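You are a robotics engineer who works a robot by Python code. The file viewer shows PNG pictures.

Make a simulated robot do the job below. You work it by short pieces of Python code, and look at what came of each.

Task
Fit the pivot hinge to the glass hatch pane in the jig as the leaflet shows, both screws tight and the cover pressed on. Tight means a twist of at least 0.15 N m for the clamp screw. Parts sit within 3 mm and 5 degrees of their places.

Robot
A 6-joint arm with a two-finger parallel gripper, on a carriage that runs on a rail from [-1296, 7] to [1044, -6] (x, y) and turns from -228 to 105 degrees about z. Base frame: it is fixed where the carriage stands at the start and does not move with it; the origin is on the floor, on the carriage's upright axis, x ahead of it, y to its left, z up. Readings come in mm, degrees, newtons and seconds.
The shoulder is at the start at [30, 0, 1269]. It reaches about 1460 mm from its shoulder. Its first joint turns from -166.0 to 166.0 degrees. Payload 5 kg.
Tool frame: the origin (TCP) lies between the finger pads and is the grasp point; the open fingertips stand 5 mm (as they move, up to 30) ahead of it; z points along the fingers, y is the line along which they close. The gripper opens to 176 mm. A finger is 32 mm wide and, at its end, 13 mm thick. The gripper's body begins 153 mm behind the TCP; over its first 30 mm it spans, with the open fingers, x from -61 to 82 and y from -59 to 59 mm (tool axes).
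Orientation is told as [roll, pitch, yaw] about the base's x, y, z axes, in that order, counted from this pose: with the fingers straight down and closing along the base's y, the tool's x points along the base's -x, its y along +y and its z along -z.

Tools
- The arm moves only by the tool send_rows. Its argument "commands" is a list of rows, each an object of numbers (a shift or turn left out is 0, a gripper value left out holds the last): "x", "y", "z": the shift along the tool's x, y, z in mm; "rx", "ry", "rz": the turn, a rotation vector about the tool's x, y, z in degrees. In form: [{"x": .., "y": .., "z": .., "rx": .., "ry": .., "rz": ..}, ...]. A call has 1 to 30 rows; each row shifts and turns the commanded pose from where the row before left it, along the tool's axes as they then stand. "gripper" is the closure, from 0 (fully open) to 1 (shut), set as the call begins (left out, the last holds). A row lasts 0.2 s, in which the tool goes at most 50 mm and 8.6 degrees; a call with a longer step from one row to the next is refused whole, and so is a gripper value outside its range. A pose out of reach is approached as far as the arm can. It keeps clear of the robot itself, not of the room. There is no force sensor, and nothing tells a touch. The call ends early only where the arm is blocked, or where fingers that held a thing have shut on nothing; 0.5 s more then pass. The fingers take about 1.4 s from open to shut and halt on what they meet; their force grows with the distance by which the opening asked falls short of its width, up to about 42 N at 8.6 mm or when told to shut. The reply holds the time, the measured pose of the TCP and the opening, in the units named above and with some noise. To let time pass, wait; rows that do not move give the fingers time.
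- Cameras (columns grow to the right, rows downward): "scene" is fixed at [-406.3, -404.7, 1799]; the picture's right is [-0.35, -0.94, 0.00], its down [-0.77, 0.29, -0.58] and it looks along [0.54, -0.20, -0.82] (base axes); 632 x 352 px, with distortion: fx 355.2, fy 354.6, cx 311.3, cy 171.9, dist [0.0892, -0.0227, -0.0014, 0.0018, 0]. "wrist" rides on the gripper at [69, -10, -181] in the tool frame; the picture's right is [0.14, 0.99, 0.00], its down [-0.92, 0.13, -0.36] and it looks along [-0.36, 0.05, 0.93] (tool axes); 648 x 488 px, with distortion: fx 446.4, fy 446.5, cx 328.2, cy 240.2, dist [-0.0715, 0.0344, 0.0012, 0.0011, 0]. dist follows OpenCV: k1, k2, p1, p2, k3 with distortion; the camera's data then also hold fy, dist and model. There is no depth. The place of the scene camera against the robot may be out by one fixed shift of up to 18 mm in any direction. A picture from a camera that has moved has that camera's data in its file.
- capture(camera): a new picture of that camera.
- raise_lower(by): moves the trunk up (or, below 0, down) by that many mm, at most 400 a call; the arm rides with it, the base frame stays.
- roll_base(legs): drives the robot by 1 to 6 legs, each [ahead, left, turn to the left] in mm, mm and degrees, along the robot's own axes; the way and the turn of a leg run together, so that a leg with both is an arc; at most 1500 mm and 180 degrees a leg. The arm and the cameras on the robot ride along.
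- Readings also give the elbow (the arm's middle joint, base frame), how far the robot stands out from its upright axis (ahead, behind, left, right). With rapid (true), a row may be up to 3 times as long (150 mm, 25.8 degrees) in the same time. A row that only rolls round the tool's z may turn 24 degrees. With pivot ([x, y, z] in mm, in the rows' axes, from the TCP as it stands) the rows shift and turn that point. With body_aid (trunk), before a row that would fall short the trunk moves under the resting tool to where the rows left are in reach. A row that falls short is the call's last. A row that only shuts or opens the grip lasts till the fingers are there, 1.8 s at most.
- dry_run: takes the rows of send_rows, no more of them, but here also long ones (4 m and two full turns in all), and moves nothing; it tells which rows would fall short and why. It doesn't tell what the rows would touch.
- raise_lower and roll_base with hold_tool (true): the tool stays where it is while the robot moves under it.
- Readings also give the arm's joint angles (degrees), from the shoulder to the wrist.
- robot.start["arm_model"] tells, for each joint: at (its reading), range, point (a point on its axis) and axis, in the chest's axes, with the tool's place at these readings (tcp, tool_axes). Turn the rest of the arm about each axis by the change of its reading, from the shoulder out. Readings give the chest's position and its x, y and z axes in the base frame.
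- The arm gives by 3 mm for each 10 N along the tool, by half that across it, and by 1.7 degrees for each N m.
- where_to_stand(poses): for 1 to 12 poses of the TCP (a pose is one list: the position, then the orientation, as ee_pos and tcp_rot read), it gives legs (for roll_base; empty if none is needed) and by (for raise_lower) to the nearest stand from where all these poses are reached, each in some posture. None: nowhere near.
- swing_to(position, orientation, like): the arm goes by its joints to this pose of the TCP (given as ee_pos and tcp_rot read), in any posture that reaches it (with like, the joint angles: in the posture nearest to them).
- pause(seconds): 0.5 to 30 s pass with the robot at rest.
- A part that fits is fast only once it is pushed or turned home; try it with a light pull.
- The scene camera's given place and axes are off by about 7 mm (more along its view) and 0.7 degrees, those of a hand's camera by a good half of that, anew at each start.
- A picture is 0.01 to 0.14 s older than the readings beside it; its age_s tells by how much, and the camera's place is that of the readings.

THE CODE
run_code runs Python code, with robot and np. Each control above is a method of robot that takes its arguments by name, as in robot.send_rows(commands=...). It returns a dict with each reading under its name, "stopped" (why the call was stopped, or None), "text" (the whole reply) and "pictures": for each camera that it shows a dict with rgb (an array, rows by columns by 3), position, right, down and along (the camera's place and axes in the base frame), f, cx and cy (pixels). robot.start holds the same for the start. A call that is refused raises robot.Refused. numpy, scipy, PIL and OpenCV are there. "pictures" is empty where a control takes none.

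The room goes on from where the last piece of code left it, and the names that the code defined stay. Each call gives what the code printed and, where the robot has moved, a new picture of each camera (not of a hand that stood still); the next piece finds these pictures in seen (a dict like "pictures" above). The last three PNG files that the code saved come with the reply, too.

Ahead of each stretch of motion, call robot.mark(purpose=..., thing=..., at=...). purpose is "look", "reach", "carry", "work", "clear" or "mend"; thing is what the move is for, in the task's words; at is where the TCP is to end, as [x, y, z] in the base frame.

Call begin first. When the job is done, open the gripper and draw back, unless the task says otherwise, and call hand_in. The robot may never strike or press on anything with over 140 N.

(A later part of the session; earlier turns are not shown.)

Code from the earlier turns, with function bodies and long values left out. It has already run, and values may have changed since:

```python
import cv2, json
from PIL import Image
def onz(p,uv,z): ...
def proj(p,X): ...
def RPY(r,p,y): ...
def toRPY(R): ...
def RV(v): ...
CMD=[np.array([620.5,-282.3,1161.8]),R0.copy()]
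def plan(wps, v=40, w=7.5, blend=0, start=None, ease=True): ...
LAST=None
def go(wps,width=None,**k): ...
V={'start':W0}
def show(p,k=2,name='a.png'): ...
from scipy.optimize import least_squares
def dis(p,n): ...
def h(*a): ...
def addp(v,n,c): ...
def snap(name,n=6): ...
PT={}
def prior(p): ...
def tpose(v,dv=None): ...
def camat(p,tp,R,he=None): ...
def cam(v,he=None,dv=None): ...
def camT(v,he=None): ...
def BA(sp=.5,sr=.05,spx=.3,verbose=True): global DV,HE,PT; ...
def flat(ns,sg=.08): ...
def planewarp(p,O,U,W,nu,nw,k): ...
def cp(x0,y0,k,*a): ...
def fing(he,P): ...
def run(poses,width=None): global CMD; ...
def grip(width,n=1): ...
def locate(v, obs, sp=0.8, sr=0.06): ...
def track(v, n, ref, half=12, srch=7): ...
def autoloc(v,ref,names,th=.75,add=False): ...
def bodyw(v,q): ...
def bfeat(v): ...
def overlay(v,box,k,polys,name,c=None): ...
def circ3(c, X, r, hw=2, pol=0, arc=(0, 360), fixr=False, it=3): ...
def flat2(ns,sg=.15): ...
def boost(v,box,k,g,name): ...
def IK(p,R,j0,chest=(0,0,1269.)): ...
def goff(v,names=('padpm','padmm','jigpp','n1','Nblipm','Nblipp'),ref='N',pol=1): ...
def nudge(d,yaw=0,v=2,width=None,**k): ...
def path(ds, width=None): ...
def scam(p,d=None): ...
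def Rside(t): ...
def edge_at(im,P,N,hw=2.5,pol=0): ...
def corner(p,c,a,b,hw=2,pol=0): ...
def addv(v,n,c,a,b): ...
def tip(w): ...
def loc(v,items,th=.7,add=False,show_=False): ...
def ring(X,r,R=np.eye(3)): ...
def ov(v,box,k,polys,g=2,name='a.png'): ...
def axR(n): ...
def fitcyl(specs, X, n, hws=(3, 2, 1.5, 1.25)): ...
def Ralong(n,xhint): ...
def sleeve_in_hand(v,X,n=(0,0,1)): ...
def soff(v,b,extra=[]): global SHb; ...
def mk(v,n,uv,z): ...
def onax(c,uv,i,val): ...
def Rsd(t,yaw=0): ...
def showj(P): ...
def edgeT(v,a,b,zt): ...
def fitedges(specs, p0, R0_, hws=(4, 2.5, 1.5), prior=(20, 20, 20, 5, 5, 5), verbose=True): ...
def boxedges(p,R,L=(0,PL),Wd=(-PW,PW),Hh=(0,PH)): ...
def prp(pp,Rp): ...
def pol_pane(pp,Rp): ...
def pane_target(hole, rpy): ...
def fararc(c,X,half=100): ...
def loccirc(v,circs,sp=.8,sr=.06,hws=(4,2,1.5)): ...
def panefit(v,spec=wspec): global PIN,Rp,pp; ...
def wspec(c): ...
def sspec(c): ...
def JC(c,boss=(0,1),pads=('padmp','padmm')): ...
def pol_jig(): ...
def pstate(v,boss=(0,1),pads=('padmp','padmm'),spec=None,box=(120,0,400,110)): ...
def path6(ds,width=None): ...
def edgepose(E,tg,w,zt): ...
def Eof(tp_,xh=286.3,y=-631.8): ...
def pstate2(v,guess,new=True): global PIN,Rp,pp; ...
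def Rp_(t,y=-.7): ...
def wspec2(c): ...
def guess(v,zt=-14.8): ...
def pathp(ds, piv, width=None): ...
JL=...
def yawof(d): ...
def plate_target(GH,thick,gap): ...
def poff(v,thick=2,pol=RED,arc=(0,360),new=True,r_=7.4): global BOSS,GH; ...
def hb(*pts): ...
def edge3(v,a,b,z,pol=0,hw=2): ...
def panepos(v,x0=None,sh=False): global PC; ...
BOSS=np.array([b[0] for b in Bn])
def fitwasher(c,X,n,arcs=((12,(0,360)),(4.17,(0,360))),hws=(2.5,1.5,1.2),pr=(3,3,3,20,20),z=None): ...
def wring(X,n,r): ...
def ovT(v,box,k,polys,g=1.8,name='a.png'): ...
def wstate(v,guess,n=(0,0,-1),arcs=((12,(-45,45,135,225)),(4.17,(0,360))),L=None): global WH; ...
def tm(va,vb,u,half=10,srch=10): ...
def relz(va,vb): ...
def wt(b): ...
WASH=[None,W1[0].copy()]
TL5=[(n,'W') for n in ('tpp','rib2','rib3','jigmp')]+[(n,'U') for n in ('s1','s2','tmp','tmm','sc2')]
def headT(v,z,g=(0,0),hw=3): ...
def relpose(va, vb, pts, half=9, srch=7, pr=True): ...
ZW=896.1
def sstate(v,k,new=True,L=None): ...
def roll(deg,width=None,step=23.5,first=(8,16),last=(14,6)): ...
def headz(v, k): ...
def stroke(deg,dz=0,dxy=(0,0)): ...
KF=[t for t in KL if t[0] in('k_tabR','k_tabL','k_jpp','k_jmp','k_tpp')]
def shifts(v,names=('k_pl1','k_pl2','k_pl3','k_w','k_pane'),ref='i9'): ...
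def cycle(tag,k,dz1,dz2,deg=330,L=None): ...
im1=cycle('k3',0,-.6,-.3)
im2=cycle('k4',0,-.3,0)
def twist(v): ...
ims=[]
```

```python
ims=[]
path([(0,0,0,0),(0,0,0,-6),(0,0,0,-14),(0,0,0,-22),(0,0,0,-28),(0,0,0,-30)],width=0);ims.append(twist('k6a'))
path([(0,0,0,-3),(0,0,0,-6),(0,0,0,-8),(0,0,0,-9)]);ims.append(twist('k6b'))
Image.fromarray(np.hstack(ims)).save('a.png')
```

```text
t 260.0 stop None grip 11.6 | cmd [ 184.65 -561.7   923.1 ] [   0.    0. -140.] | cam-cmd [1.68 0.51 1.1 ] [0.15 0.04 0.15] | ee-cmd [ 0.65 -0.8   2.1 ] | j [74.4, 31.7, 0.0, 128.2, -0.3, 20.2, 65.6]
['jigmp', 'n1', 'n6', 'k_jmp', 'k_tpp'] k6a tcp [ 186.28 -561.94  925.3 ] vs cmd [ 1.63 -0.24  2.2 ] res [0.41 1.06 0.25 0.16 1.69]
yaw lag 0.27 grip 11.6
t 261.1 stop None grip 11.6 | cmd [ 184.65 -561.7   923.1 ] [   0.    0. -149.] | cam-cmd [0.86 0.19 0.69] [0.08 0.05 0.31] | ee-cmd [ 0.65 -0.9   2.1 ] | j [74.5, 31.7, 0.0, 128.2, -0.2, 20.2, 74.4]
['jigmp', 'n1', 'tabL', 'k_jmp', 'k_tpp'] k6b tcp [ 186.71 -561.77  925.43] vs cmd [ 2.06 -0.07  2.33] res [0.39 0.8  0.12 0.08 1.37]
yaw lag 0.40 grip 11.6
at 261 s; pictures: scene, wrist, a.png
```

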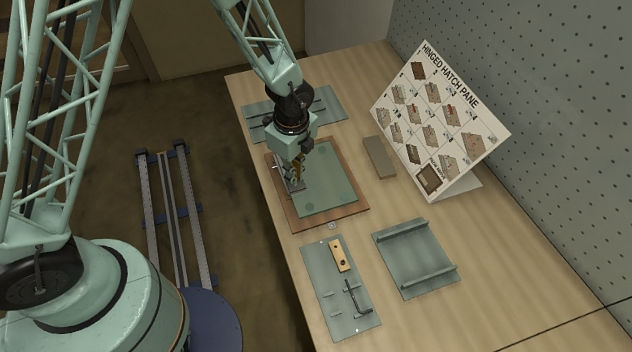

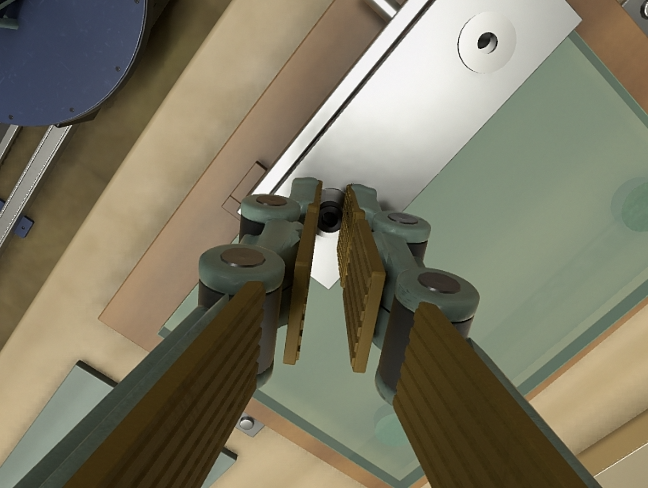

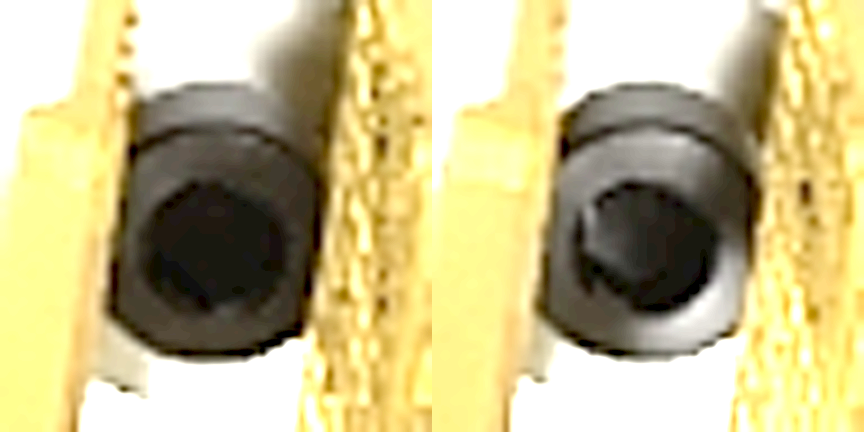

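```python
robot.mark(purpose="clear",thing="first screw",at=[185.7,-562.5,950])
grip(26)
im=twist('k7')
def relyaw(va,vb,n=40):
    A=V[va]['rgb'];g_=cv2.cvtColor(A.astype(np.uint8),cv2.COLOR_RGB2GRAY);m=np.full(g_.shape,255,np.uint8)
    cv2.fillPoly(m,[np.int32([[255,155],[410,165],[530,270],[648,420],[648,488],[0,488],[0,440],[150,240]])],0);m[:18]=0;m[-18:]=0;m[:,:18]=0;m[:,-18:]=0
    pts=cv2.goodFeaturesToTrack(g_,n,.01,15,mask=m)[:,0].astype(int)
    X=np.array([onz(cam(va),u,868) for u in pts]);U=np.array([u+tm(va,vb,u,8,8) for u in pts])
    o=least_squares(lambda d:np.r_[(proj(camat(V[va],tpose(va)[0]+d[:3],RV(d[3:])@tpose(va)[1],None),X)-U).ravel(),d[3:]*.3],np.zeros(6),loss='cauchy',f_scale=.15)
    print(va,vb,o.x,np.median(abs(o.fun)).round(2))
relyaw('k6b','k7');shifts('k7')
print(toRPY(tpose('j5')[1]),toRPY(tpose('j6')[1]));relyaw('j5','j6')
show(V['k7'],name='a.png');boost('k7',(296,182,364,250),10,3,'b.png');
```

```text
t 261.9 stop None grip 25.6 | cmd [ 184.65 -561.7   923.1 ] [   0.    0. -149.] | cam-cmd [-0.03 -0.34 -0.76] [-0.04  0.02 -0.35] | ee-cmd [ 1.35 -0.4   0.5 ] | j [74.5, 31.8, 0.0, 128.2, -0.2, 20.0, 75.0]
['jigmp', 'tabL', 'k_tabL', 'k_jmp', 'k_tpp'] k7 tcp [ 185.67 -561.91  923.71] vs cmd [ 1.02 -0.21  0.61] res [0.43 0.18 0.09 0.35 1.27]
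yaw lag -0.29 grip 25.6
k6b k7 [-0.29 -0.04 -0.27  0.22 -0.02 -0.68] 0.6
{'k_pl1': [0.57, 0.35], 'k_pl2': [0.52, 0.26], 'k_w': [0.41, 0.26]}
[  0.2   -0.28 119.42] [  0.08  -0.29 119.65]
j5 j6 [-0.21 -0.23 -1.29  0.05 -0.04  0.23] 0.22
at 262 s; pictures: scene, wrist, a.png, b.png
```

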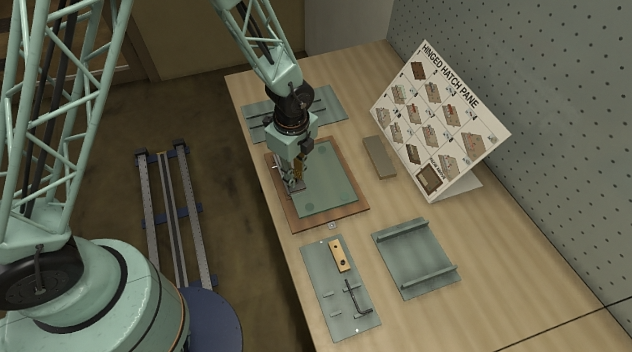

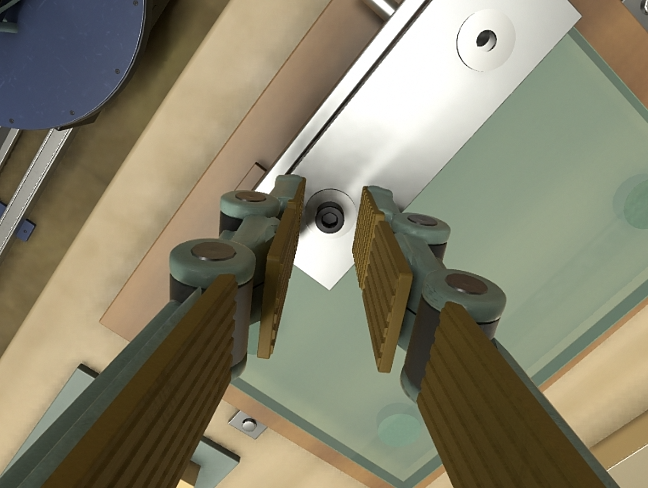

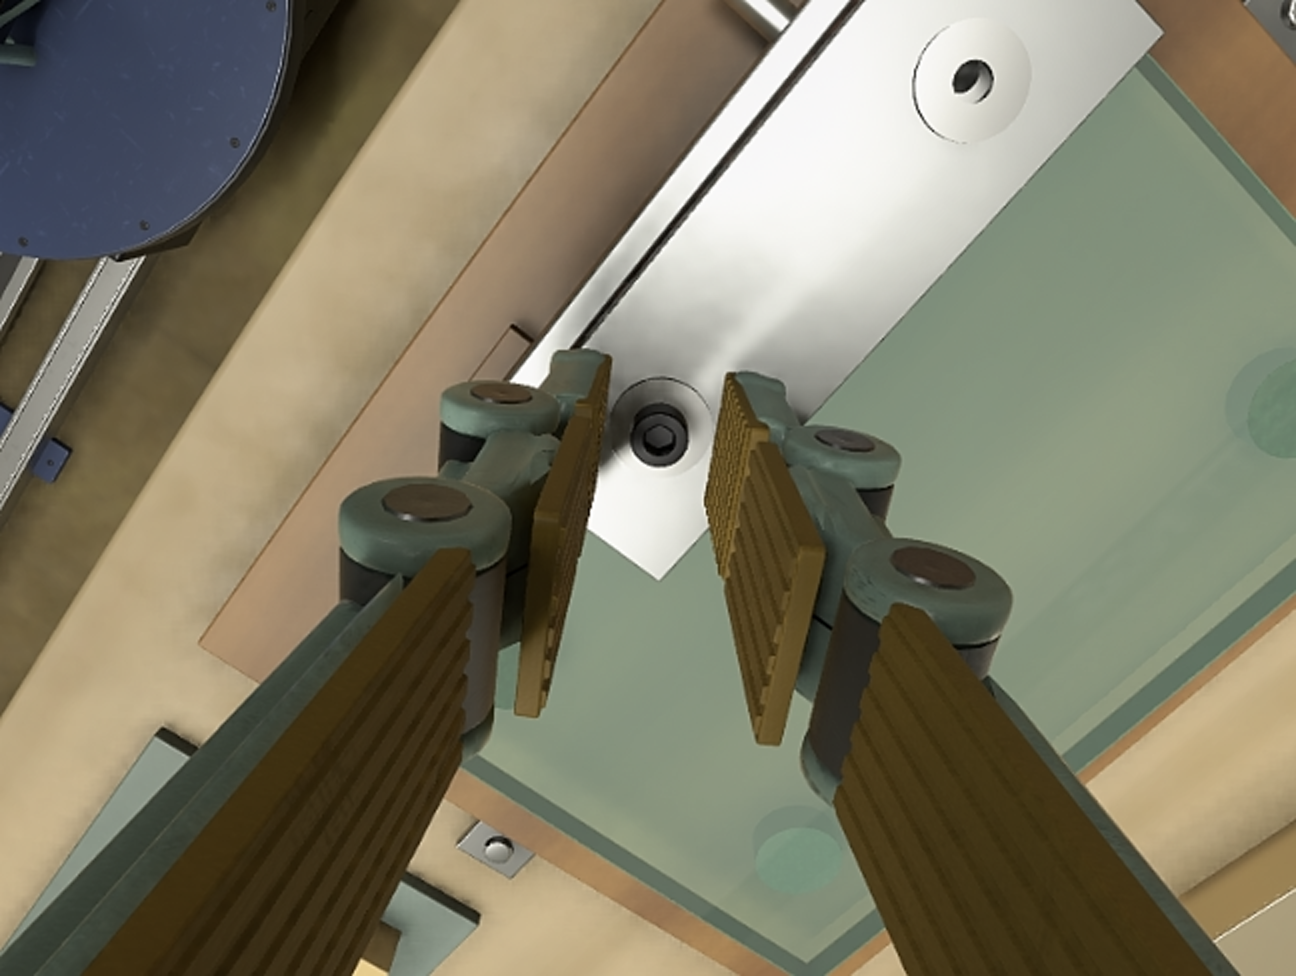

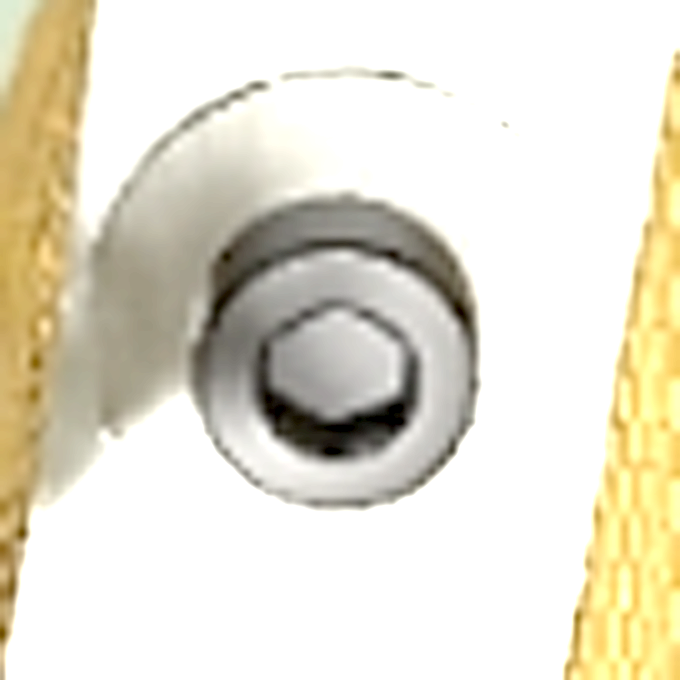

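```python
def hexview(v,z=20.2,k=28,zf=4.6):
    c=camT(v);a=headT(v,z)[0];g_=np.arange(-7*k,7*k)/k;out=[]
    for zz in (z,z+zf):
        X=np.stack([np.repeat(-g_,len(g_))+a[0],np.tile(g_,len(g_))+a[1],np.full(len(g_)**2,zz)],1)
        uv=proj(c,X).reshape(len(g_),len(g_),2).astype(np.float32)
        out.append(cv2.remap(V[v]['rgb'].astype(np.float32).mean(2),uv[...,0],uv[...,1],cv2.INTER_CUBIC))
    im=out[0];cen=im[4*k:10*k,4*k:10*k];lo,hi=cen.min(),np.percentile(im[2*k:12*k,2*k:12*k],92)
    # angle by edge strength along hexagon outlines (mouth, and floor's far half)
    sc=[]
    for th in np.arange(-30,30,1.):
        s=0
        for j,(I,sel) in enumerate(((out[0],1),(out[1],1))):
            Lg=np.log(np.maximum(I,1)+4)
            for f in range(6):
                an=np.radians(th+60*f);n=np.array([np.cos(an),np.sin(an)]);t=np.array([-n[1],n[0]])
                P=n*3.08+np.linspace(-1.7,1.7,15)[:,None]*t
                def sm(P): q=((P+7)*k).astype(np.float32);return cv2.remap(Lg,q[None,:,0],q[None,:,1],cv2.INTER_LINEAR)[0]
                d=sm(P+n*.25)-sm(P-n*.25);w=(P[:,1]>0)
                s+=(d*w).sum()*(1 if j==0 else -1)
        sc.append(s)
    sc=np.array(sc);ph=np.degrees(np.angle((sc*np.exp(6j*np.radians(np.arange(-30,30,1.)))).sum()))/6
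    print(v,'hex cw of flats-aligned %.1f'%ph,'cmd yaw %.0f'%toRPY(V[v]['cmd'][1])[2],'grip',V[v]['grip'])
    return np.clip((im-lo)/(hi-lo)*255,0,255).astype(np.uint8)
ims=[hexview(v) for v in('k5b','k5c0','k5c1','k6a','k6b','k7')]
Image.fromarray(np.vstack([np.hstack(ims[:3]),np.hstack(ims[3:])])).save('a.png')
```

```text
k5b hex cw of flats-aligned -2.4 cmd yaw -30 grip 11.3
k5c0 hex cw of flats-aligned 4.2 cmd yaw -70 grip 11.3
k5c1 hex cw of flats-aligned 20.7 cmd yaw -110 grip 13.1
k6a hex cw of flats-aligned 2.6 cmd yaw -140 grip 11.6
k6b hex cw of flats-aligned -8.2 cmd yaw -149 grip 11.6
k7 hex cw of flats-aligned -5.4 cmd yaw -149 grip 25.6
at 262 s; pictures: a.png
```

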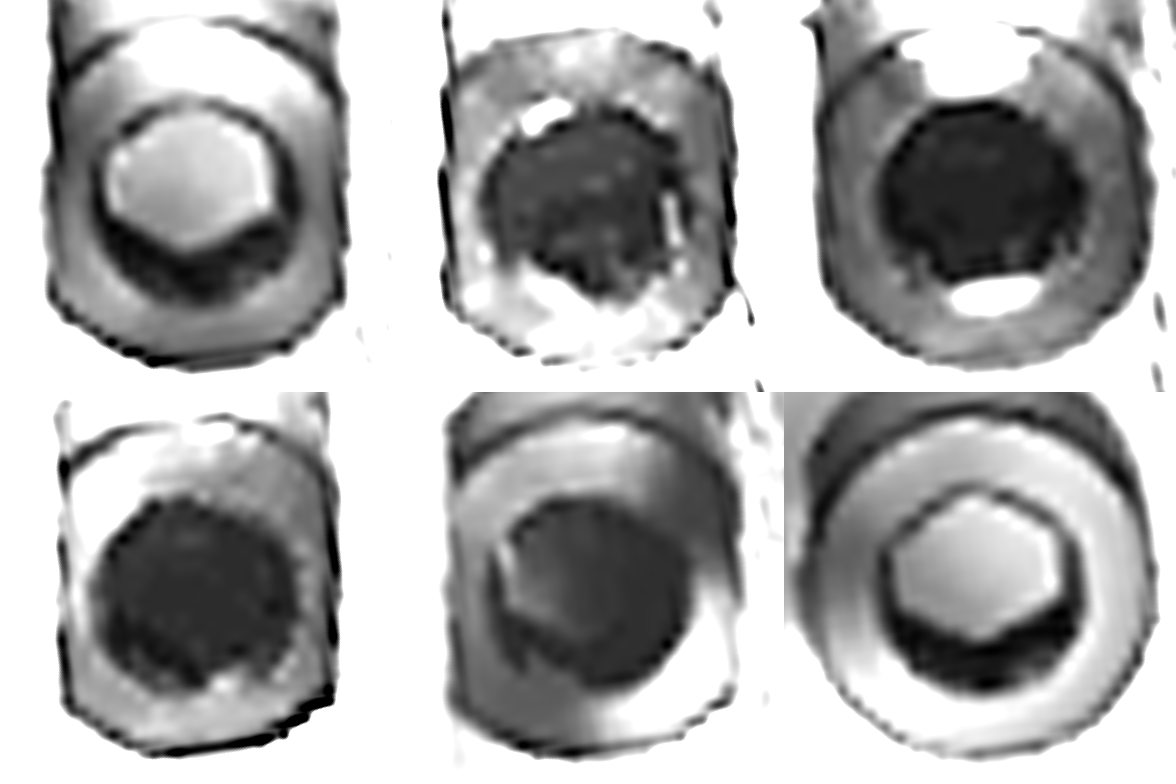

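```python
robot.mark(purpose="reach",thing="second screw",at=[-99.4,-601.2,904.2])
p=CMD[0].copy();R30=RPY(0,0,-30)
go([(p+[0,0,26],RPY(0,0,-140)),([-88,-600,944],RPY(0,0,-40)),([-100,-601.8,917],R30)],v=45,w=8.4,blend=18)
snap('k8',14);loc('k8',TL5,th=.6)
r=circ3(cam('k8'),[-99.4,-601.2,884.3],6.5,hw=3,arc=(-130,70));print(r)
show(V['k8'],name='b.png')
p,R=tpose('k8');print(R.T@(r[0]-p))
Image.fromarray(hexview('k8',z=p[2]-884.3)).save('a.png')
```

```text
t 265.6 stop None grip 25.6 | cmd [-100.  -601.8  917. ] [  0.   0. -30.] | cam-cmd [ 1.26  1.95 -1.28] [ 0.36 -0.07  0.09] | ee-cmd [ 1.1  2.4 -0.5] | j [102.1, 33.8, 0.0, 124.3, -0.1, 22.2, -72.1]
['tpp', 'rib2', 'rib3', 'jigmp'] k8 tcp [ -99.02 -600.18  915.67] vs cmd [ 0.98  1.62 -1.33] res [0.97 1.03 8.81 0.56]
(array([ -99.23, -600.8 ,  884.3 ]), 6.52, 0.054, 50)
[-0.16 -0.86 31.36]
k8 hex cw of flats-aligned -5.7 cmd yaw -30 grip 25.6
at 266 s; pictures: scene, wrist, b.png, a.png
```

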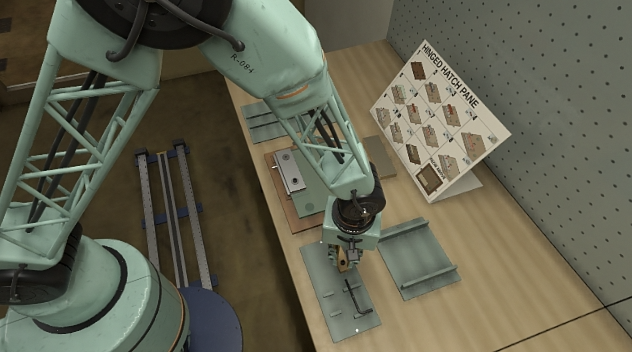

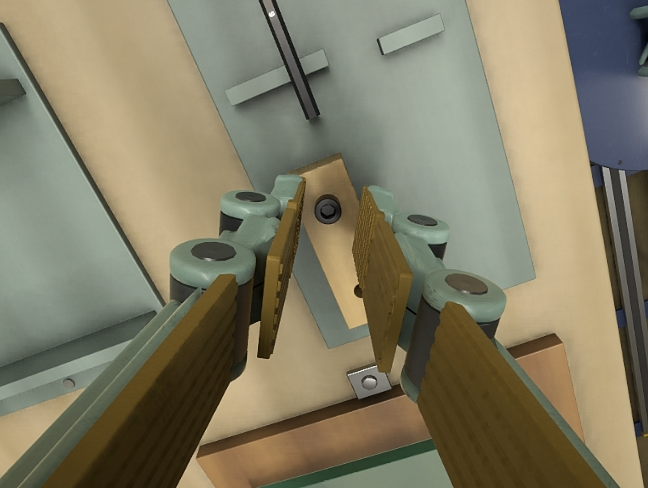

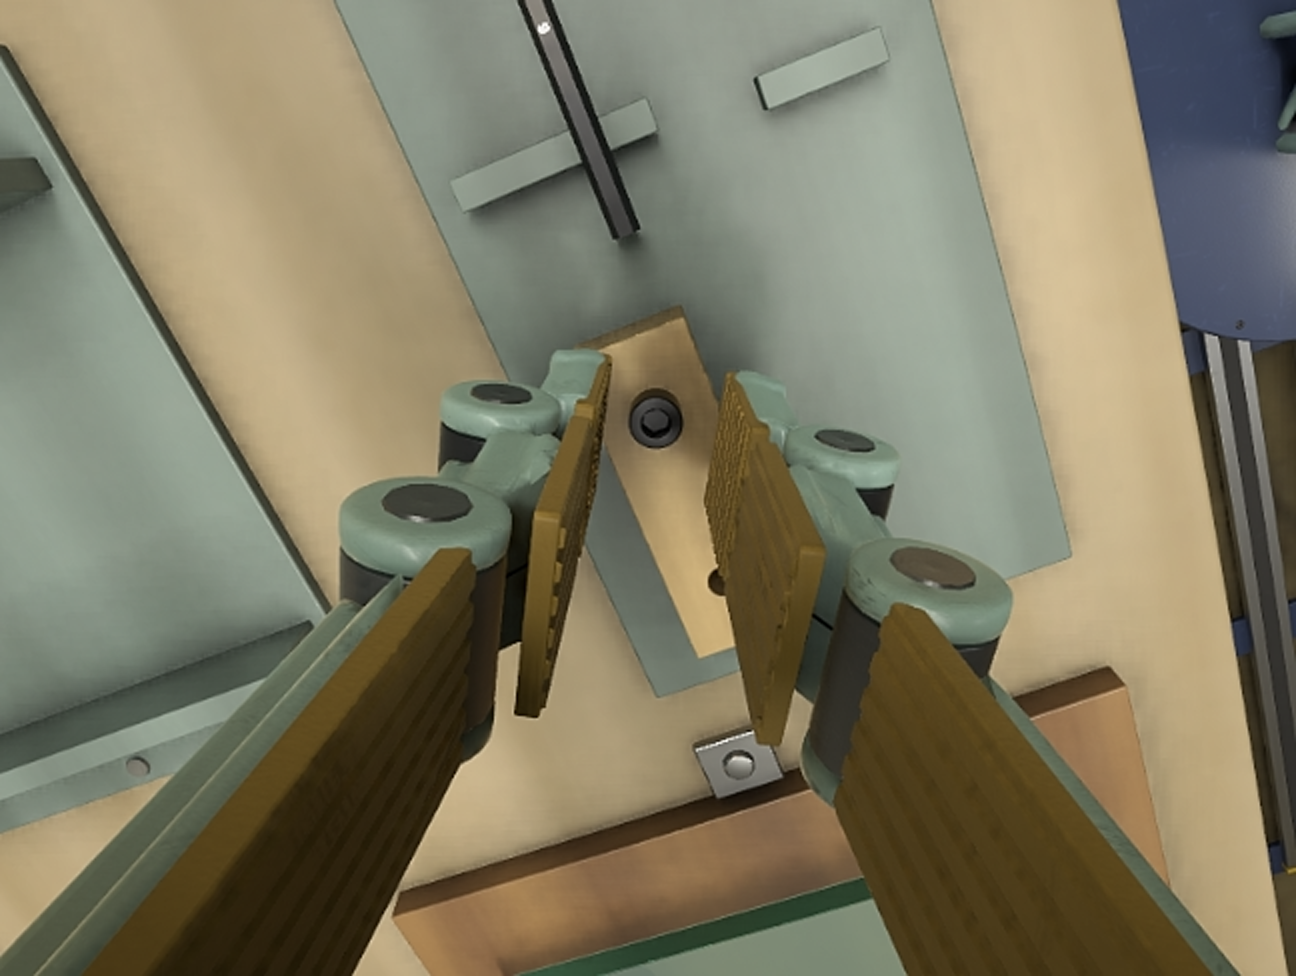

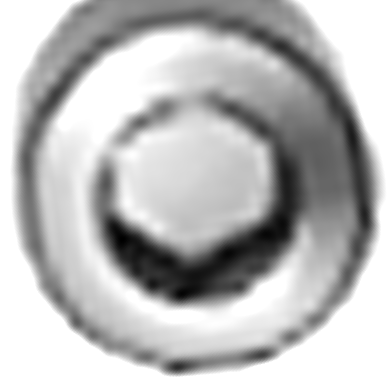

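```python
L8=[('tpp','W'),('rib2','W'),('jigmp','W'),('tabL','a4'),('jigmm','U')]
loc('k8',L8,th=.55);p,R=tpose('k8');r=circ3(cam('k8'),[-99.4,-601.2,884.3],6.5,hw=3,arc=(-130,70));d=r[0]+[0,0,19.8]-p;print(d)
path([tuple(d*[.7*k,.7*k,kz]) for k,kz in((.3,.2),(.6,.5),(1,.75),(1,.92),(1,1))])
snap('k9',14)
B8=[(369,382,857),(535,277,857.4),(563,342,863.4),(197,458,863.4),(329,348,857.4),(226,91,870),(441,14,865),(383,54,865),(69,383,858.5)]
relpose('k8','k9',B8);print(headT('k9',tpose('k9')[0][2]-884.3))
```

```text
['tpp', 'rib2', 'jigmp'] k8 tcp [ -99.25 -600.69  916.49] vs cmd [ 0.75  1.11 -0.51] res [0.56 0.08 0.68]
[ -0.01  -0.72 -12.39]
t 267.0 stop None grip 25.6 | cmd [-100.   -602.3   904.61] [  0.   0. -30.] | cam-cmd [ 0.26 -0.68 -1.43] [ 0.26  0.18 -0.2 ] | ee-cmd [0.9  1.2  0.89] | j [102.0, 34.8, 0.0, 124.4, -0.5, 20.9, -71.4]
k9 tcp [ -98.96 -601.53  904.4 ] vs cmd [ 1.05  0.77 -0.21] res [0.27 0.07 0.14 4.96 0.06 0.28 0.21 0.46]
(array([ 0.11, -0.08, 20.1 ]), 6.53, 0.059, 48)
at 267 s; pictures: scene, wrist
```

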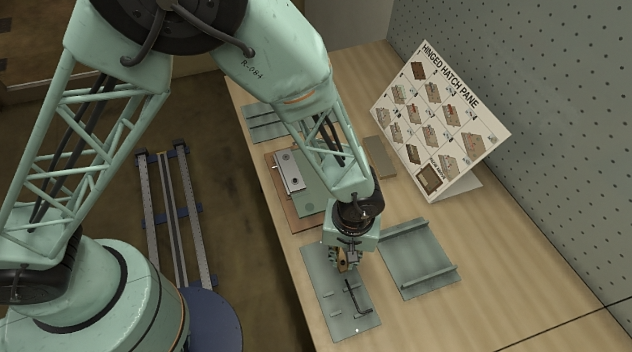

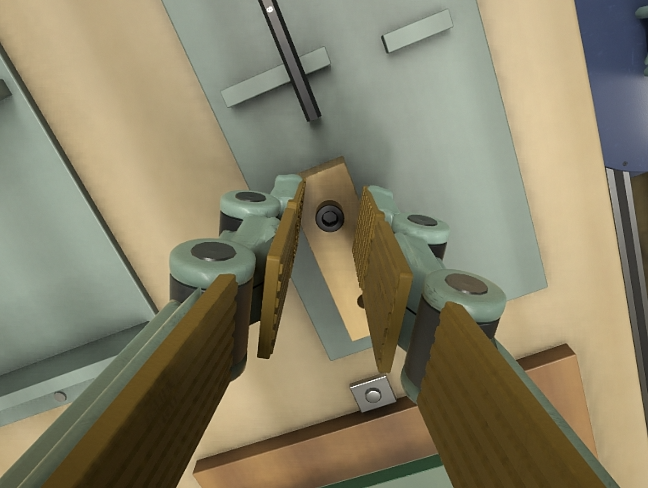

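```python
grip(6)
snap('l1',12);relpose('k8','l1',B8);ZH=tpose('l1')[0][2]-884.3;print(headT('l1',ZH))
WASH[1]=circ3(cam('k7'),[284.5,-565,ZW],4.17,fixr=True)[0];print(WASH[1],circ3(cam('k5c1'),[284.5,-565,ZW],4.17,fixr=True)[0])
robot.mark(purpose="carry",thing="second screw",at=[285.6,-563.3,930.4])
assert 10.8<LAST['grip_width']<14
p=CMD[0].copy();RS2=RPY(0,0,100)
T=np.r_[WASH[1][:2],942.0];off=np.array([1.6,-.3,.4])
lift=[[p+[0,0,z],R30] for z in(1.5,5,11,19,28)]
run(lift+plan([(p+[8,1,54],RPY(0,0,-23)),(T+[-12,-1,20],RPY(0,0,93)),(T-off+[0,0,4.5],RS2)],v=45,w=8.4,blend=20,start=lift[-1]))
path([(0,0,-2),(0,0,-3.4),(0,0,-4.2),(0,0,-4.5)])
sstate('l2',1,L=JL+KF)
show(V['l2'],name='b.png')
```

```text
t 267.5 stop None grip 11.4 | cmd [-100.   -602.3   904.61] [  0.   0. -30.] | cam-cmd [ 0.25 -0.82 -1.52] [ 0.25  0.18 -0.21] | ee-cmd [0.9  1.1  0.79] | j [102.0, 34.8, 0.0, 124.5, -0.5, 20.9, -71.4]
l1 tcp [ -99.   -601.62  904.32] vs cmd [ 1.    0.68 -0.29] res [0.28 0.11 0.17 0.09 0.28 0.16 0.2 ]
(array([ 0.15, -0.08, 20.02]), 6.53, 0.058, 40)
[ 284.4 -565.   896.1] [ 284.81 -564.83  896.1 ]
t 272.6 stop None grip 11.4 | cmd [ 282.8 -564.7  946.1] [  0.   0. 100.] | cam-cmd [ 2.81 -1.08 -0.42] [ 0.2   0.14 -0.52] | ee-cmd [ 2.8 -1.5 -0.2] | j [65.7, 31.6, 0.0, 122.9, -0.1, 25.7, -165.2]
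t 273.5 stop None grip 11.4 | cmd [ 282.8 -564.7  941.6] [  0.   0. 100.] | cam-cmd [ 1.66 -2.05 -0.74] [ 0.01  0.12 -0.62] | ee-cmd [ 0.8 -0.9  0. ] | j [65.8, 31.9, 0.0, 123.1, 0.0, 25.2, -165.3]
['k_tabR'] l2 tcp [ 284.9  -565.66  941.39] vs cmd [ 2.1  -0.96 -0.21] res [0.07]
head in tool [ 0.18 -0.07 20.02] 0.05 shank end [ 284.91 -565.82  899.37] to washer [-0.52  0.81] to boss [0.64 2.48] rpy [ 0.11 -0.03 99.39]
at 274 s; pictures: scene, wrist, a.png, b.png
```

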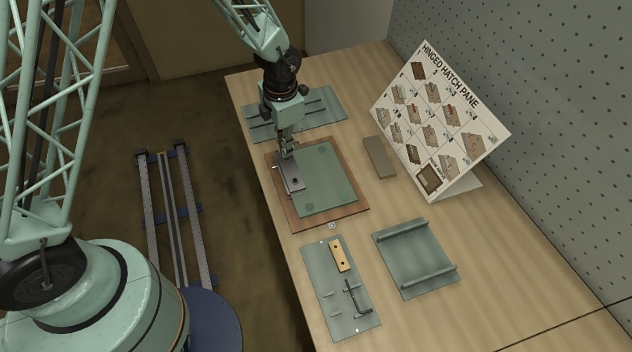

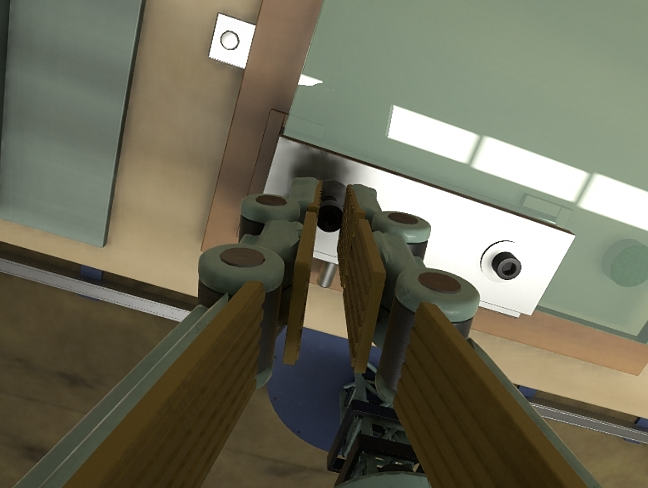

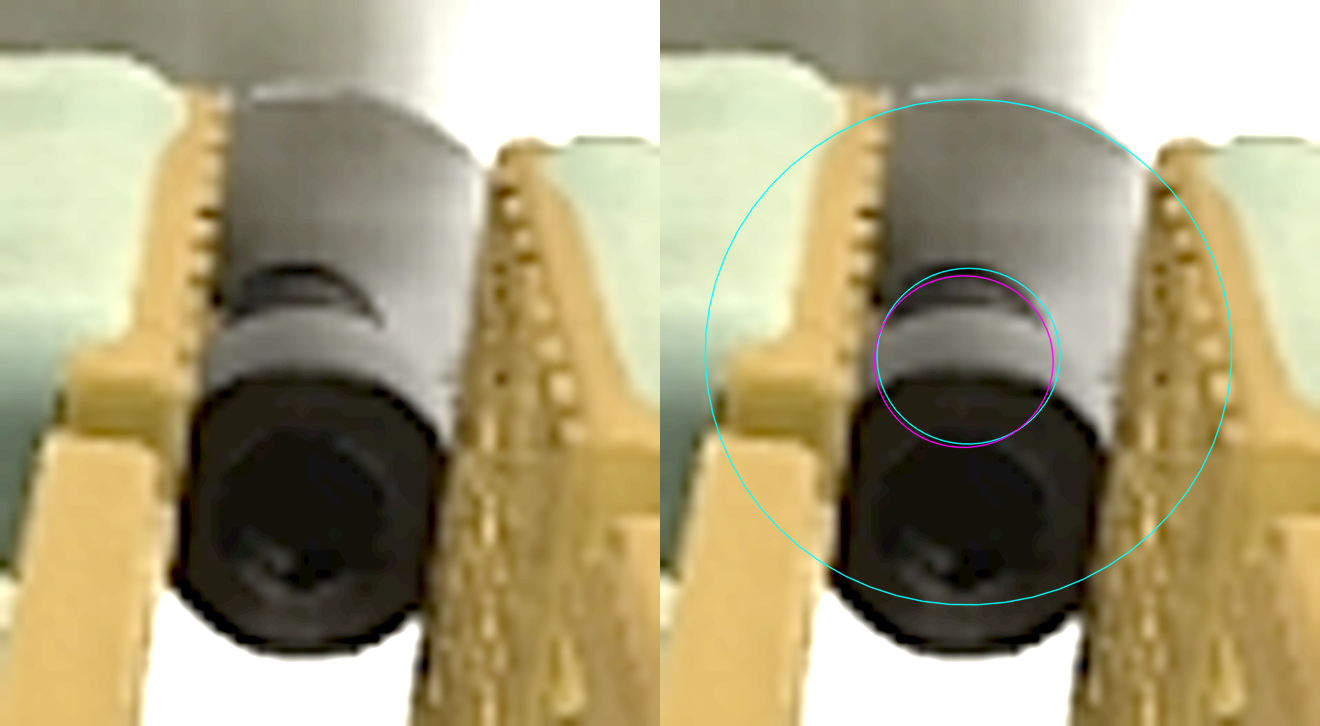

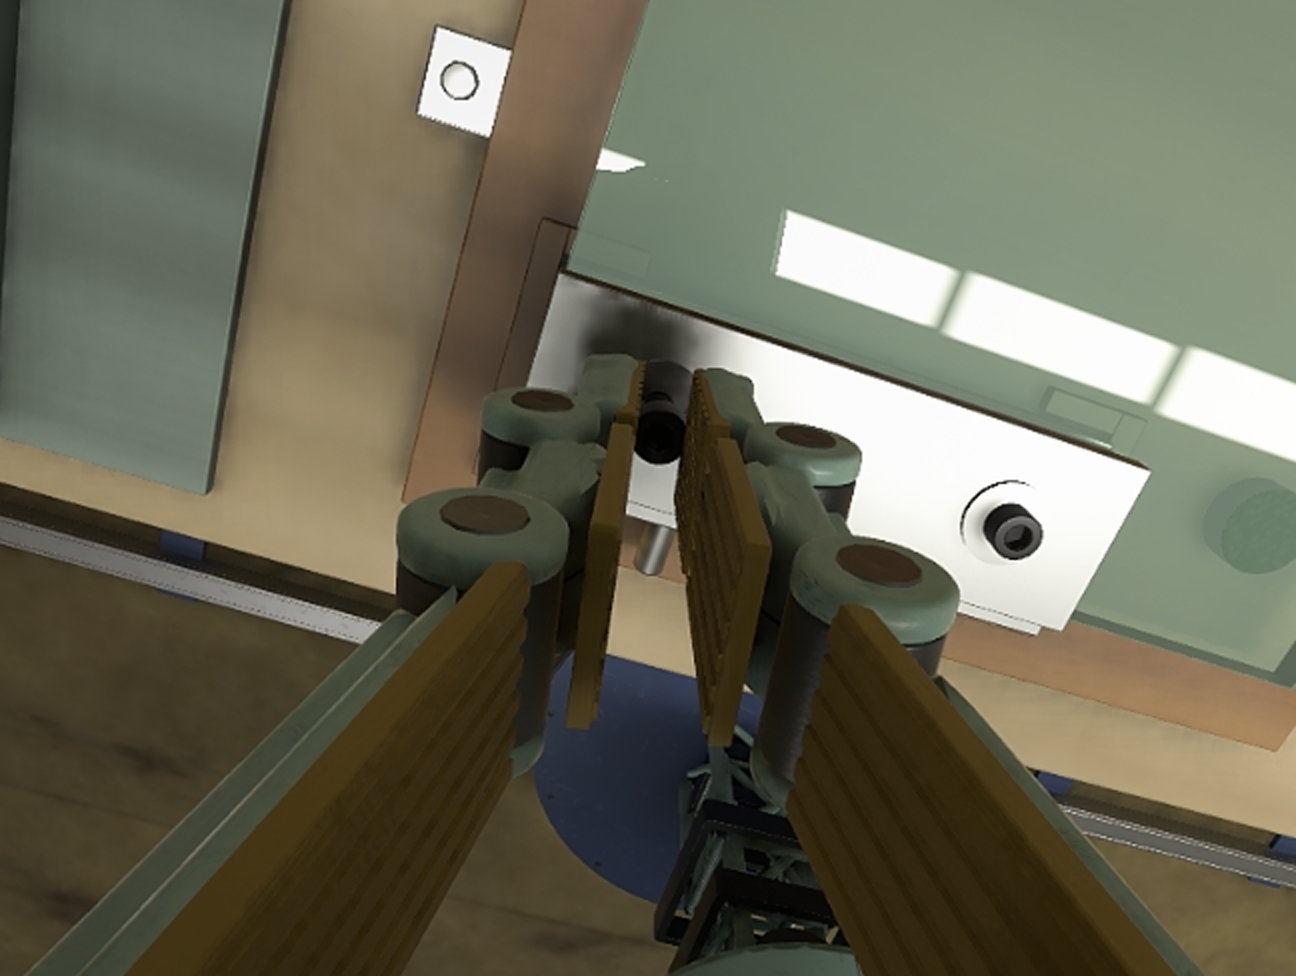

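```python
p_=V['l2']
ob={'k_tabR':h((459,80))[0],'k_jpp':corner(p_,*h((403,499),(455,270),(418,502)))*0+h((402.5,499))[0],'k_jmp':corner(p_,*h((1277,751),(1295,722),(960,665)))}
locate('l2',ob)
ML=[]
for n,uv,z in [('m_tabR',(229,39.5),857),('m_tray',(103,246),857.2),('m_s1',(508,268),904.3),('m_pl1',(279,136),894),('m_pl2',(574.5,234.5),894),('m_lip',(522,314),889),('m_nest',(270,109),868)]:
    mk('l2',n,uv,z);ML.append((n,'l2'));print(n,PT[n])
c=cam('l2')
print('screw1',circ3(c,[185.9,-562.5,904.3],6.53,fixr=True,arc=(50,230)))
print('washer here',circ3(c,WASH[1],4.17,fixr=True,arc=(225,335)),circ3(c,WASH[1],12,fixr=True,arc=(250,290)))
def lipline(v,xs,y0,z=883.1):
    c=cam(v);a,b=proj(c,[[xs[0],y0-(xs[0]-185)*.0095,z],[xs[1],y0-(xs[1]-185)*.0095,z]]);e=edge3(v,a,b,z,hw=2);k=(e[1][1]-e[0][1])/(e[1][0]-e[0][0]);print(v,'lip y at 185, 285:',np.round([e[0][1]+k*(x-e[0][0]) for x in(185.7,285.6)],2),e[2])
for v,xs in(('f1',(160,310)),('i2',(160,310)),('j4',(160,310)),('k5c1',(160,310)),('k7',(200,275))): lipline(v,xs,-529.3)
for v,xs in(('i9',(245,310)),('k4',(245,310)),('l2',(160,182))): lipline(v,xs,-529.3)
for v in('i2','k5c1','k7'):
    u=proj(cam(v),WASH[1])[0].astype(int);ims.append(ov(v,(u[0]-20,u[1]-20,u[0]+20,u[1]+20),12,[(ring(BOSS[1],4.1),(0,255,255))],g=2.5,name=None))
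Image.fromarray(np.hstack(ims[-3:])).save('a.png')
```

```text
l2 tcp [ 284.47 -565.66  942.27] vs cmd [ 1.67 -0.96  0.67] res [0.27 0.87 0.75]
m_tabR [ 358.68 -624.04  857.  ]
m_tray [ 406.63 -485.17  857.2 ]
m_s1 [ 186.13 -562.57  904.3 ]
m_pl1 [ 317.46 -589.26  894.  ]
m_pl2 [ 154.41 -588.18  894.  ]
m_lip [ 156.11 -533.76  889.  ]
m_nest [ 327.31 -597.18  868.  ]
screw1 (array([ 185.78, -562.52,  904.3 ]), 6.53, 0.004, 45)
washer here (array([ 284.54, -564.95,  896.1 ]), 4.17, 0.003, 27) (array([ 284.51, -565.18,  896.1 ]), 12.0, 0.022, 10)
f1 lip y at 185, 285: [-529.24 -529.96] 0.06
i2 lip y at 185, 285: [-529.28 -529.91] 0.06
j4 lip y at 185, 285: [-529.13 -529.58] 0.05
k5c1 lip y at 185, 285: [-528.88 -529.44] 0.04
k7 lip y at 185, 285: [-529.   -529.42] 0.03
i9 lip y at 185, 285: [-528.77 -529.67] 0.07
k4 lip y at 185, 285: [-531.13 -529.25] 0.41
l2 lip y at 185, 285: [-528.84 -529.54] 0.05
at 274 s; pictures: a.png
```

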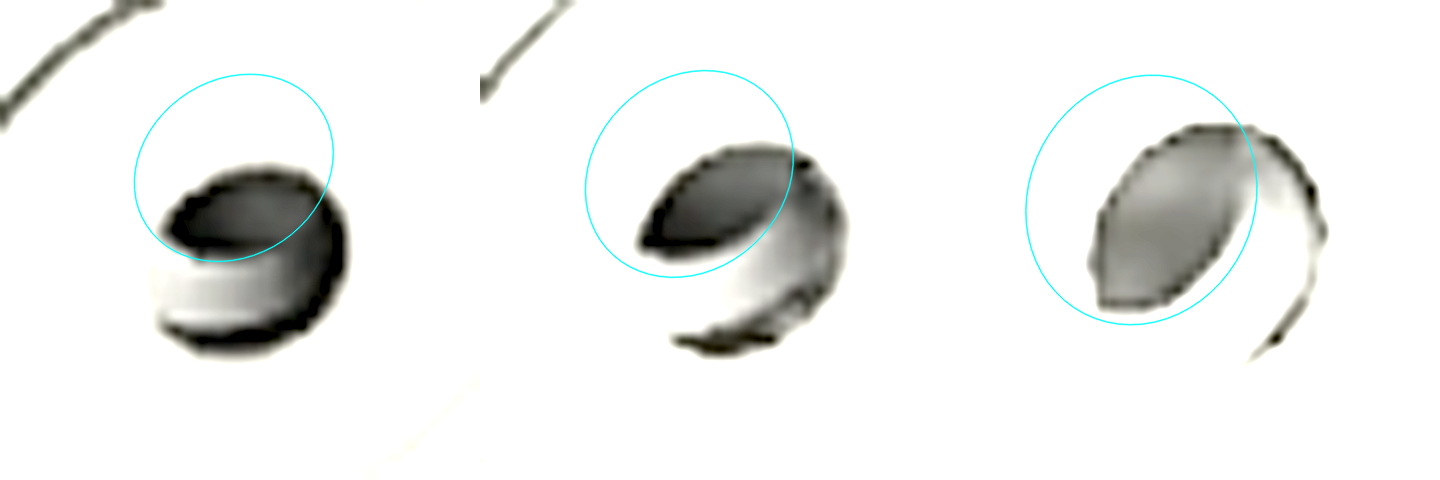

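```python
WASH[1]=np.array([284.54,-565.0,ZW]);BOSS[1]=[285.63,-563.2,890.1]
path([(0,.25,-.5),(0,.45,-1.2),(0,.5,-2.2),(0,.5,-3.2),(0,.5,-4.2),(0,.5,-5.2),(0,.5,-6),(0,.5,-6.4)])
sstate('l3',1,L=ML)
```

```text
t 275.5 stop None grip 11.4 | cmd [ 282.8 -564.2  935.2] [  0.   0. 100.] | cam-cmd [ 2.36 -0.16 -1.08] [ 0.32  0.13 -0.62] | ee-cmd [ 1.3 -1.8  0.8] | j [65.8, 32.5, 0.0, 123.2, 0.0, 24.6, -165.2]
['m_tabR', 'm_tray', 'm_s1', 'm_pl1', 'm_pl2', 'm_lip', 'm_nest'] l3 tcp [ 284.67 -565.75  935.84] vs cmd [ 1.87 -1.55  0.64] res [0.13 0.2  0.1  0.09 0.06 0.32 0.05]
head in tool [ 0.14 -0.09 20.02] 0.06 shank end [ 284.7  -565.63  893.82] to washer [-0.16  0.63] to boss [0.93 2.43] rpy [ 0.05 -0.33 99.55]
at 275 s; pictures: scene, wrist, a.png
```

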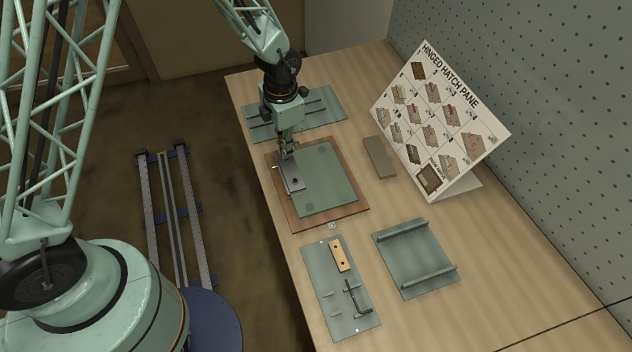

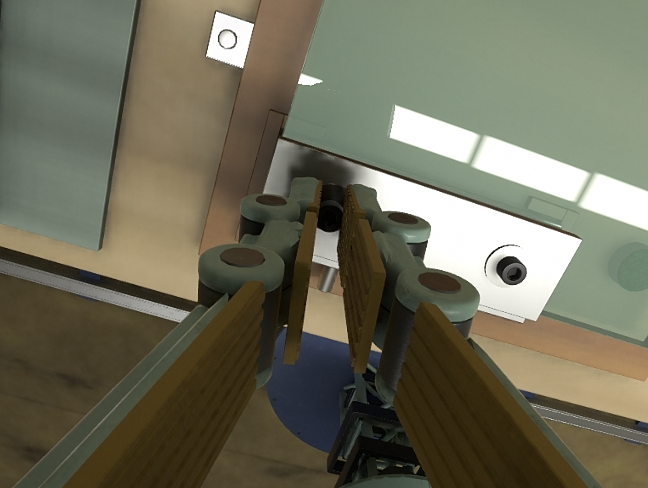

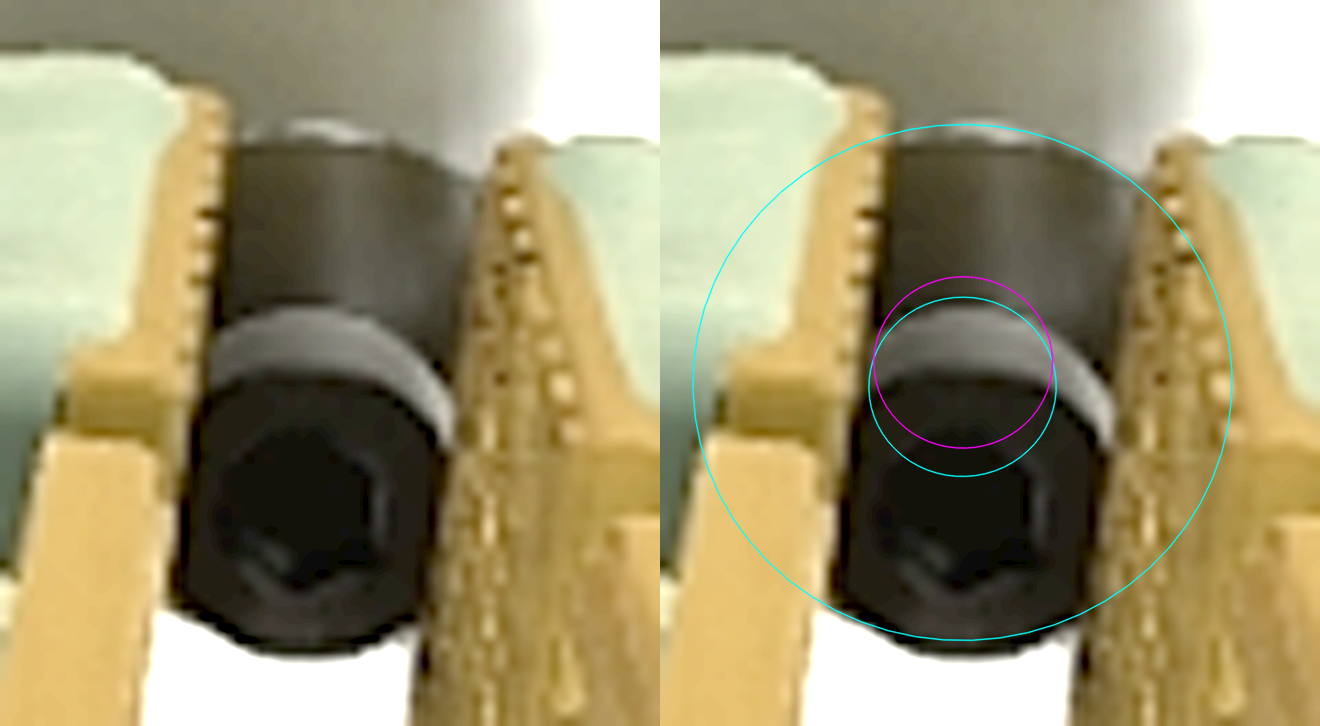

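```python
d=np.array([.8,1.75,-1.2])
path([tuple(d*k) for k in (.25,.55,.8,.95,1)])
sstate('l4',1,L=ML)
```

```text
t 276.5 stop None grip 11.4 | cmd [ 283.6  -562.45  934.  ] [  0.   0. 100.] | cam-cmd [ 0.37 -1.07 -0.11] [ 0.22  0.09 -0.53] | ee-cmd [ 1.5  -0.55  0.5 ] | j [65.7, 32.6, 0.0, 123.4, 0.0, 24.2, -165.2]
['m_tabR', 'm_tray', 'm_s1', 'm_pl1', 'm_pl2', 'm_lip', 'm_nest'] l4 tcp [ 284.87 -564.2   934.01] vs cmd [ 1.28 -1.74  0.01] res [0.3  0.12 0.06 0.16 0.1  0.18 0.06]
head in tool [ 0.17 -0.09 20.02] 0.061 shank end [ 284.94 -564.19  891.99] to washer [-0.4  -0.81] to boss [0.69 0.99] rpy [ 0.03 -0.21 99.56]
at 277 s; pictures: scene, wrist, a.png
```

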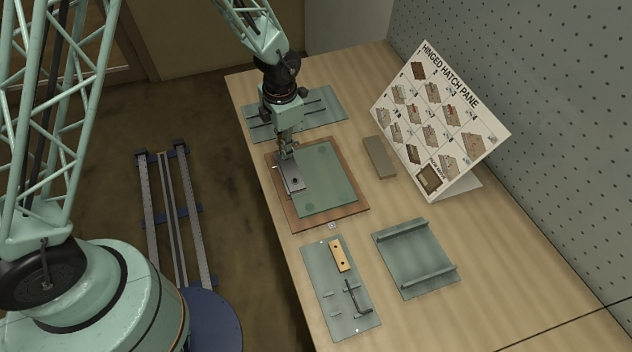

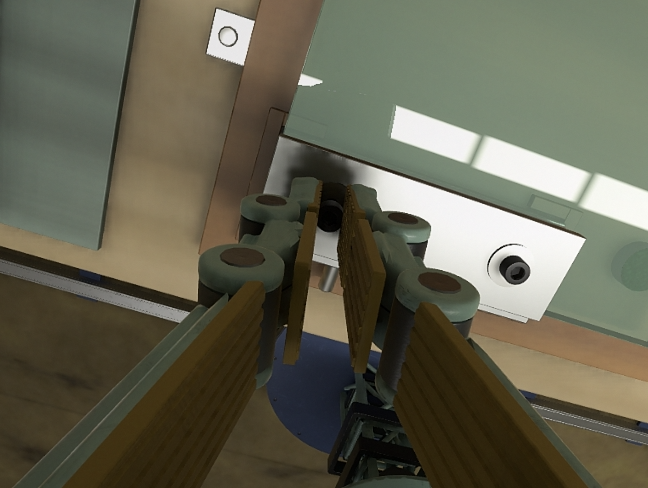

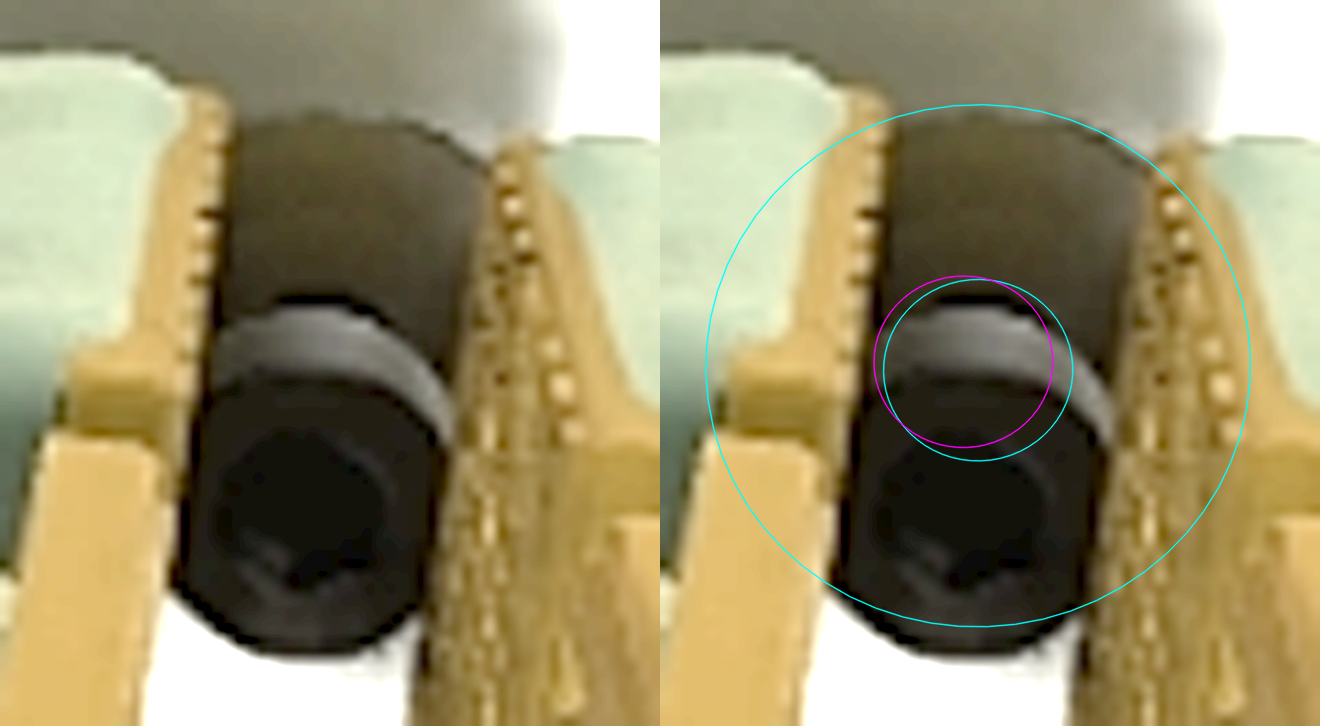

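```python
path([(.25,.3,-.1),(.45,.6,-.4),(.55,.7,-1),(.55,.7,-1.8),(.55,.7,-2.7),(.55,.7,-3.6),(.55,.7,-4.3),(.55,.7,-4.7)])
WASH[1][:2]=BOSS[1][:2]
sstate('l5',1,L=ML)
```

```text
t 278.2 stop None grip 11.4 | cmd [ 284.15 -561.75  929.3 ] [  0.   0. 100.] | cam-cmd [ 1.98 -1.73  0.16] [ 0.1   0.12 -0.58] | ee-cmd [ 2.35 -0.75  1.6 ] | j [65.6, 32.7, 0.0, 123.6, 0.0, 23.8, -165.1]
['m_tabR', 'm_tray', 'm_s1', 'm_pl1', 'm_pl2', 'm_lip', 'm_nest'] l5 tcp [ 285.73 -562.57  931.64] vs cmd [ 1.59 -0.81  2.34] res [0.2  0.16 0.23 0.1  0.05 0.12 0.19]
head in tool [ 0.19 -0.85 20.02] 0.131 shank end [ 286.52 -562.54  889.63] to washer [-0.89 -0.66] to boss [-0.89 -0.66] rpy [ 0.09 -0.13 99.55]
at 278 s; pictures: scene, wrist, a.png
```

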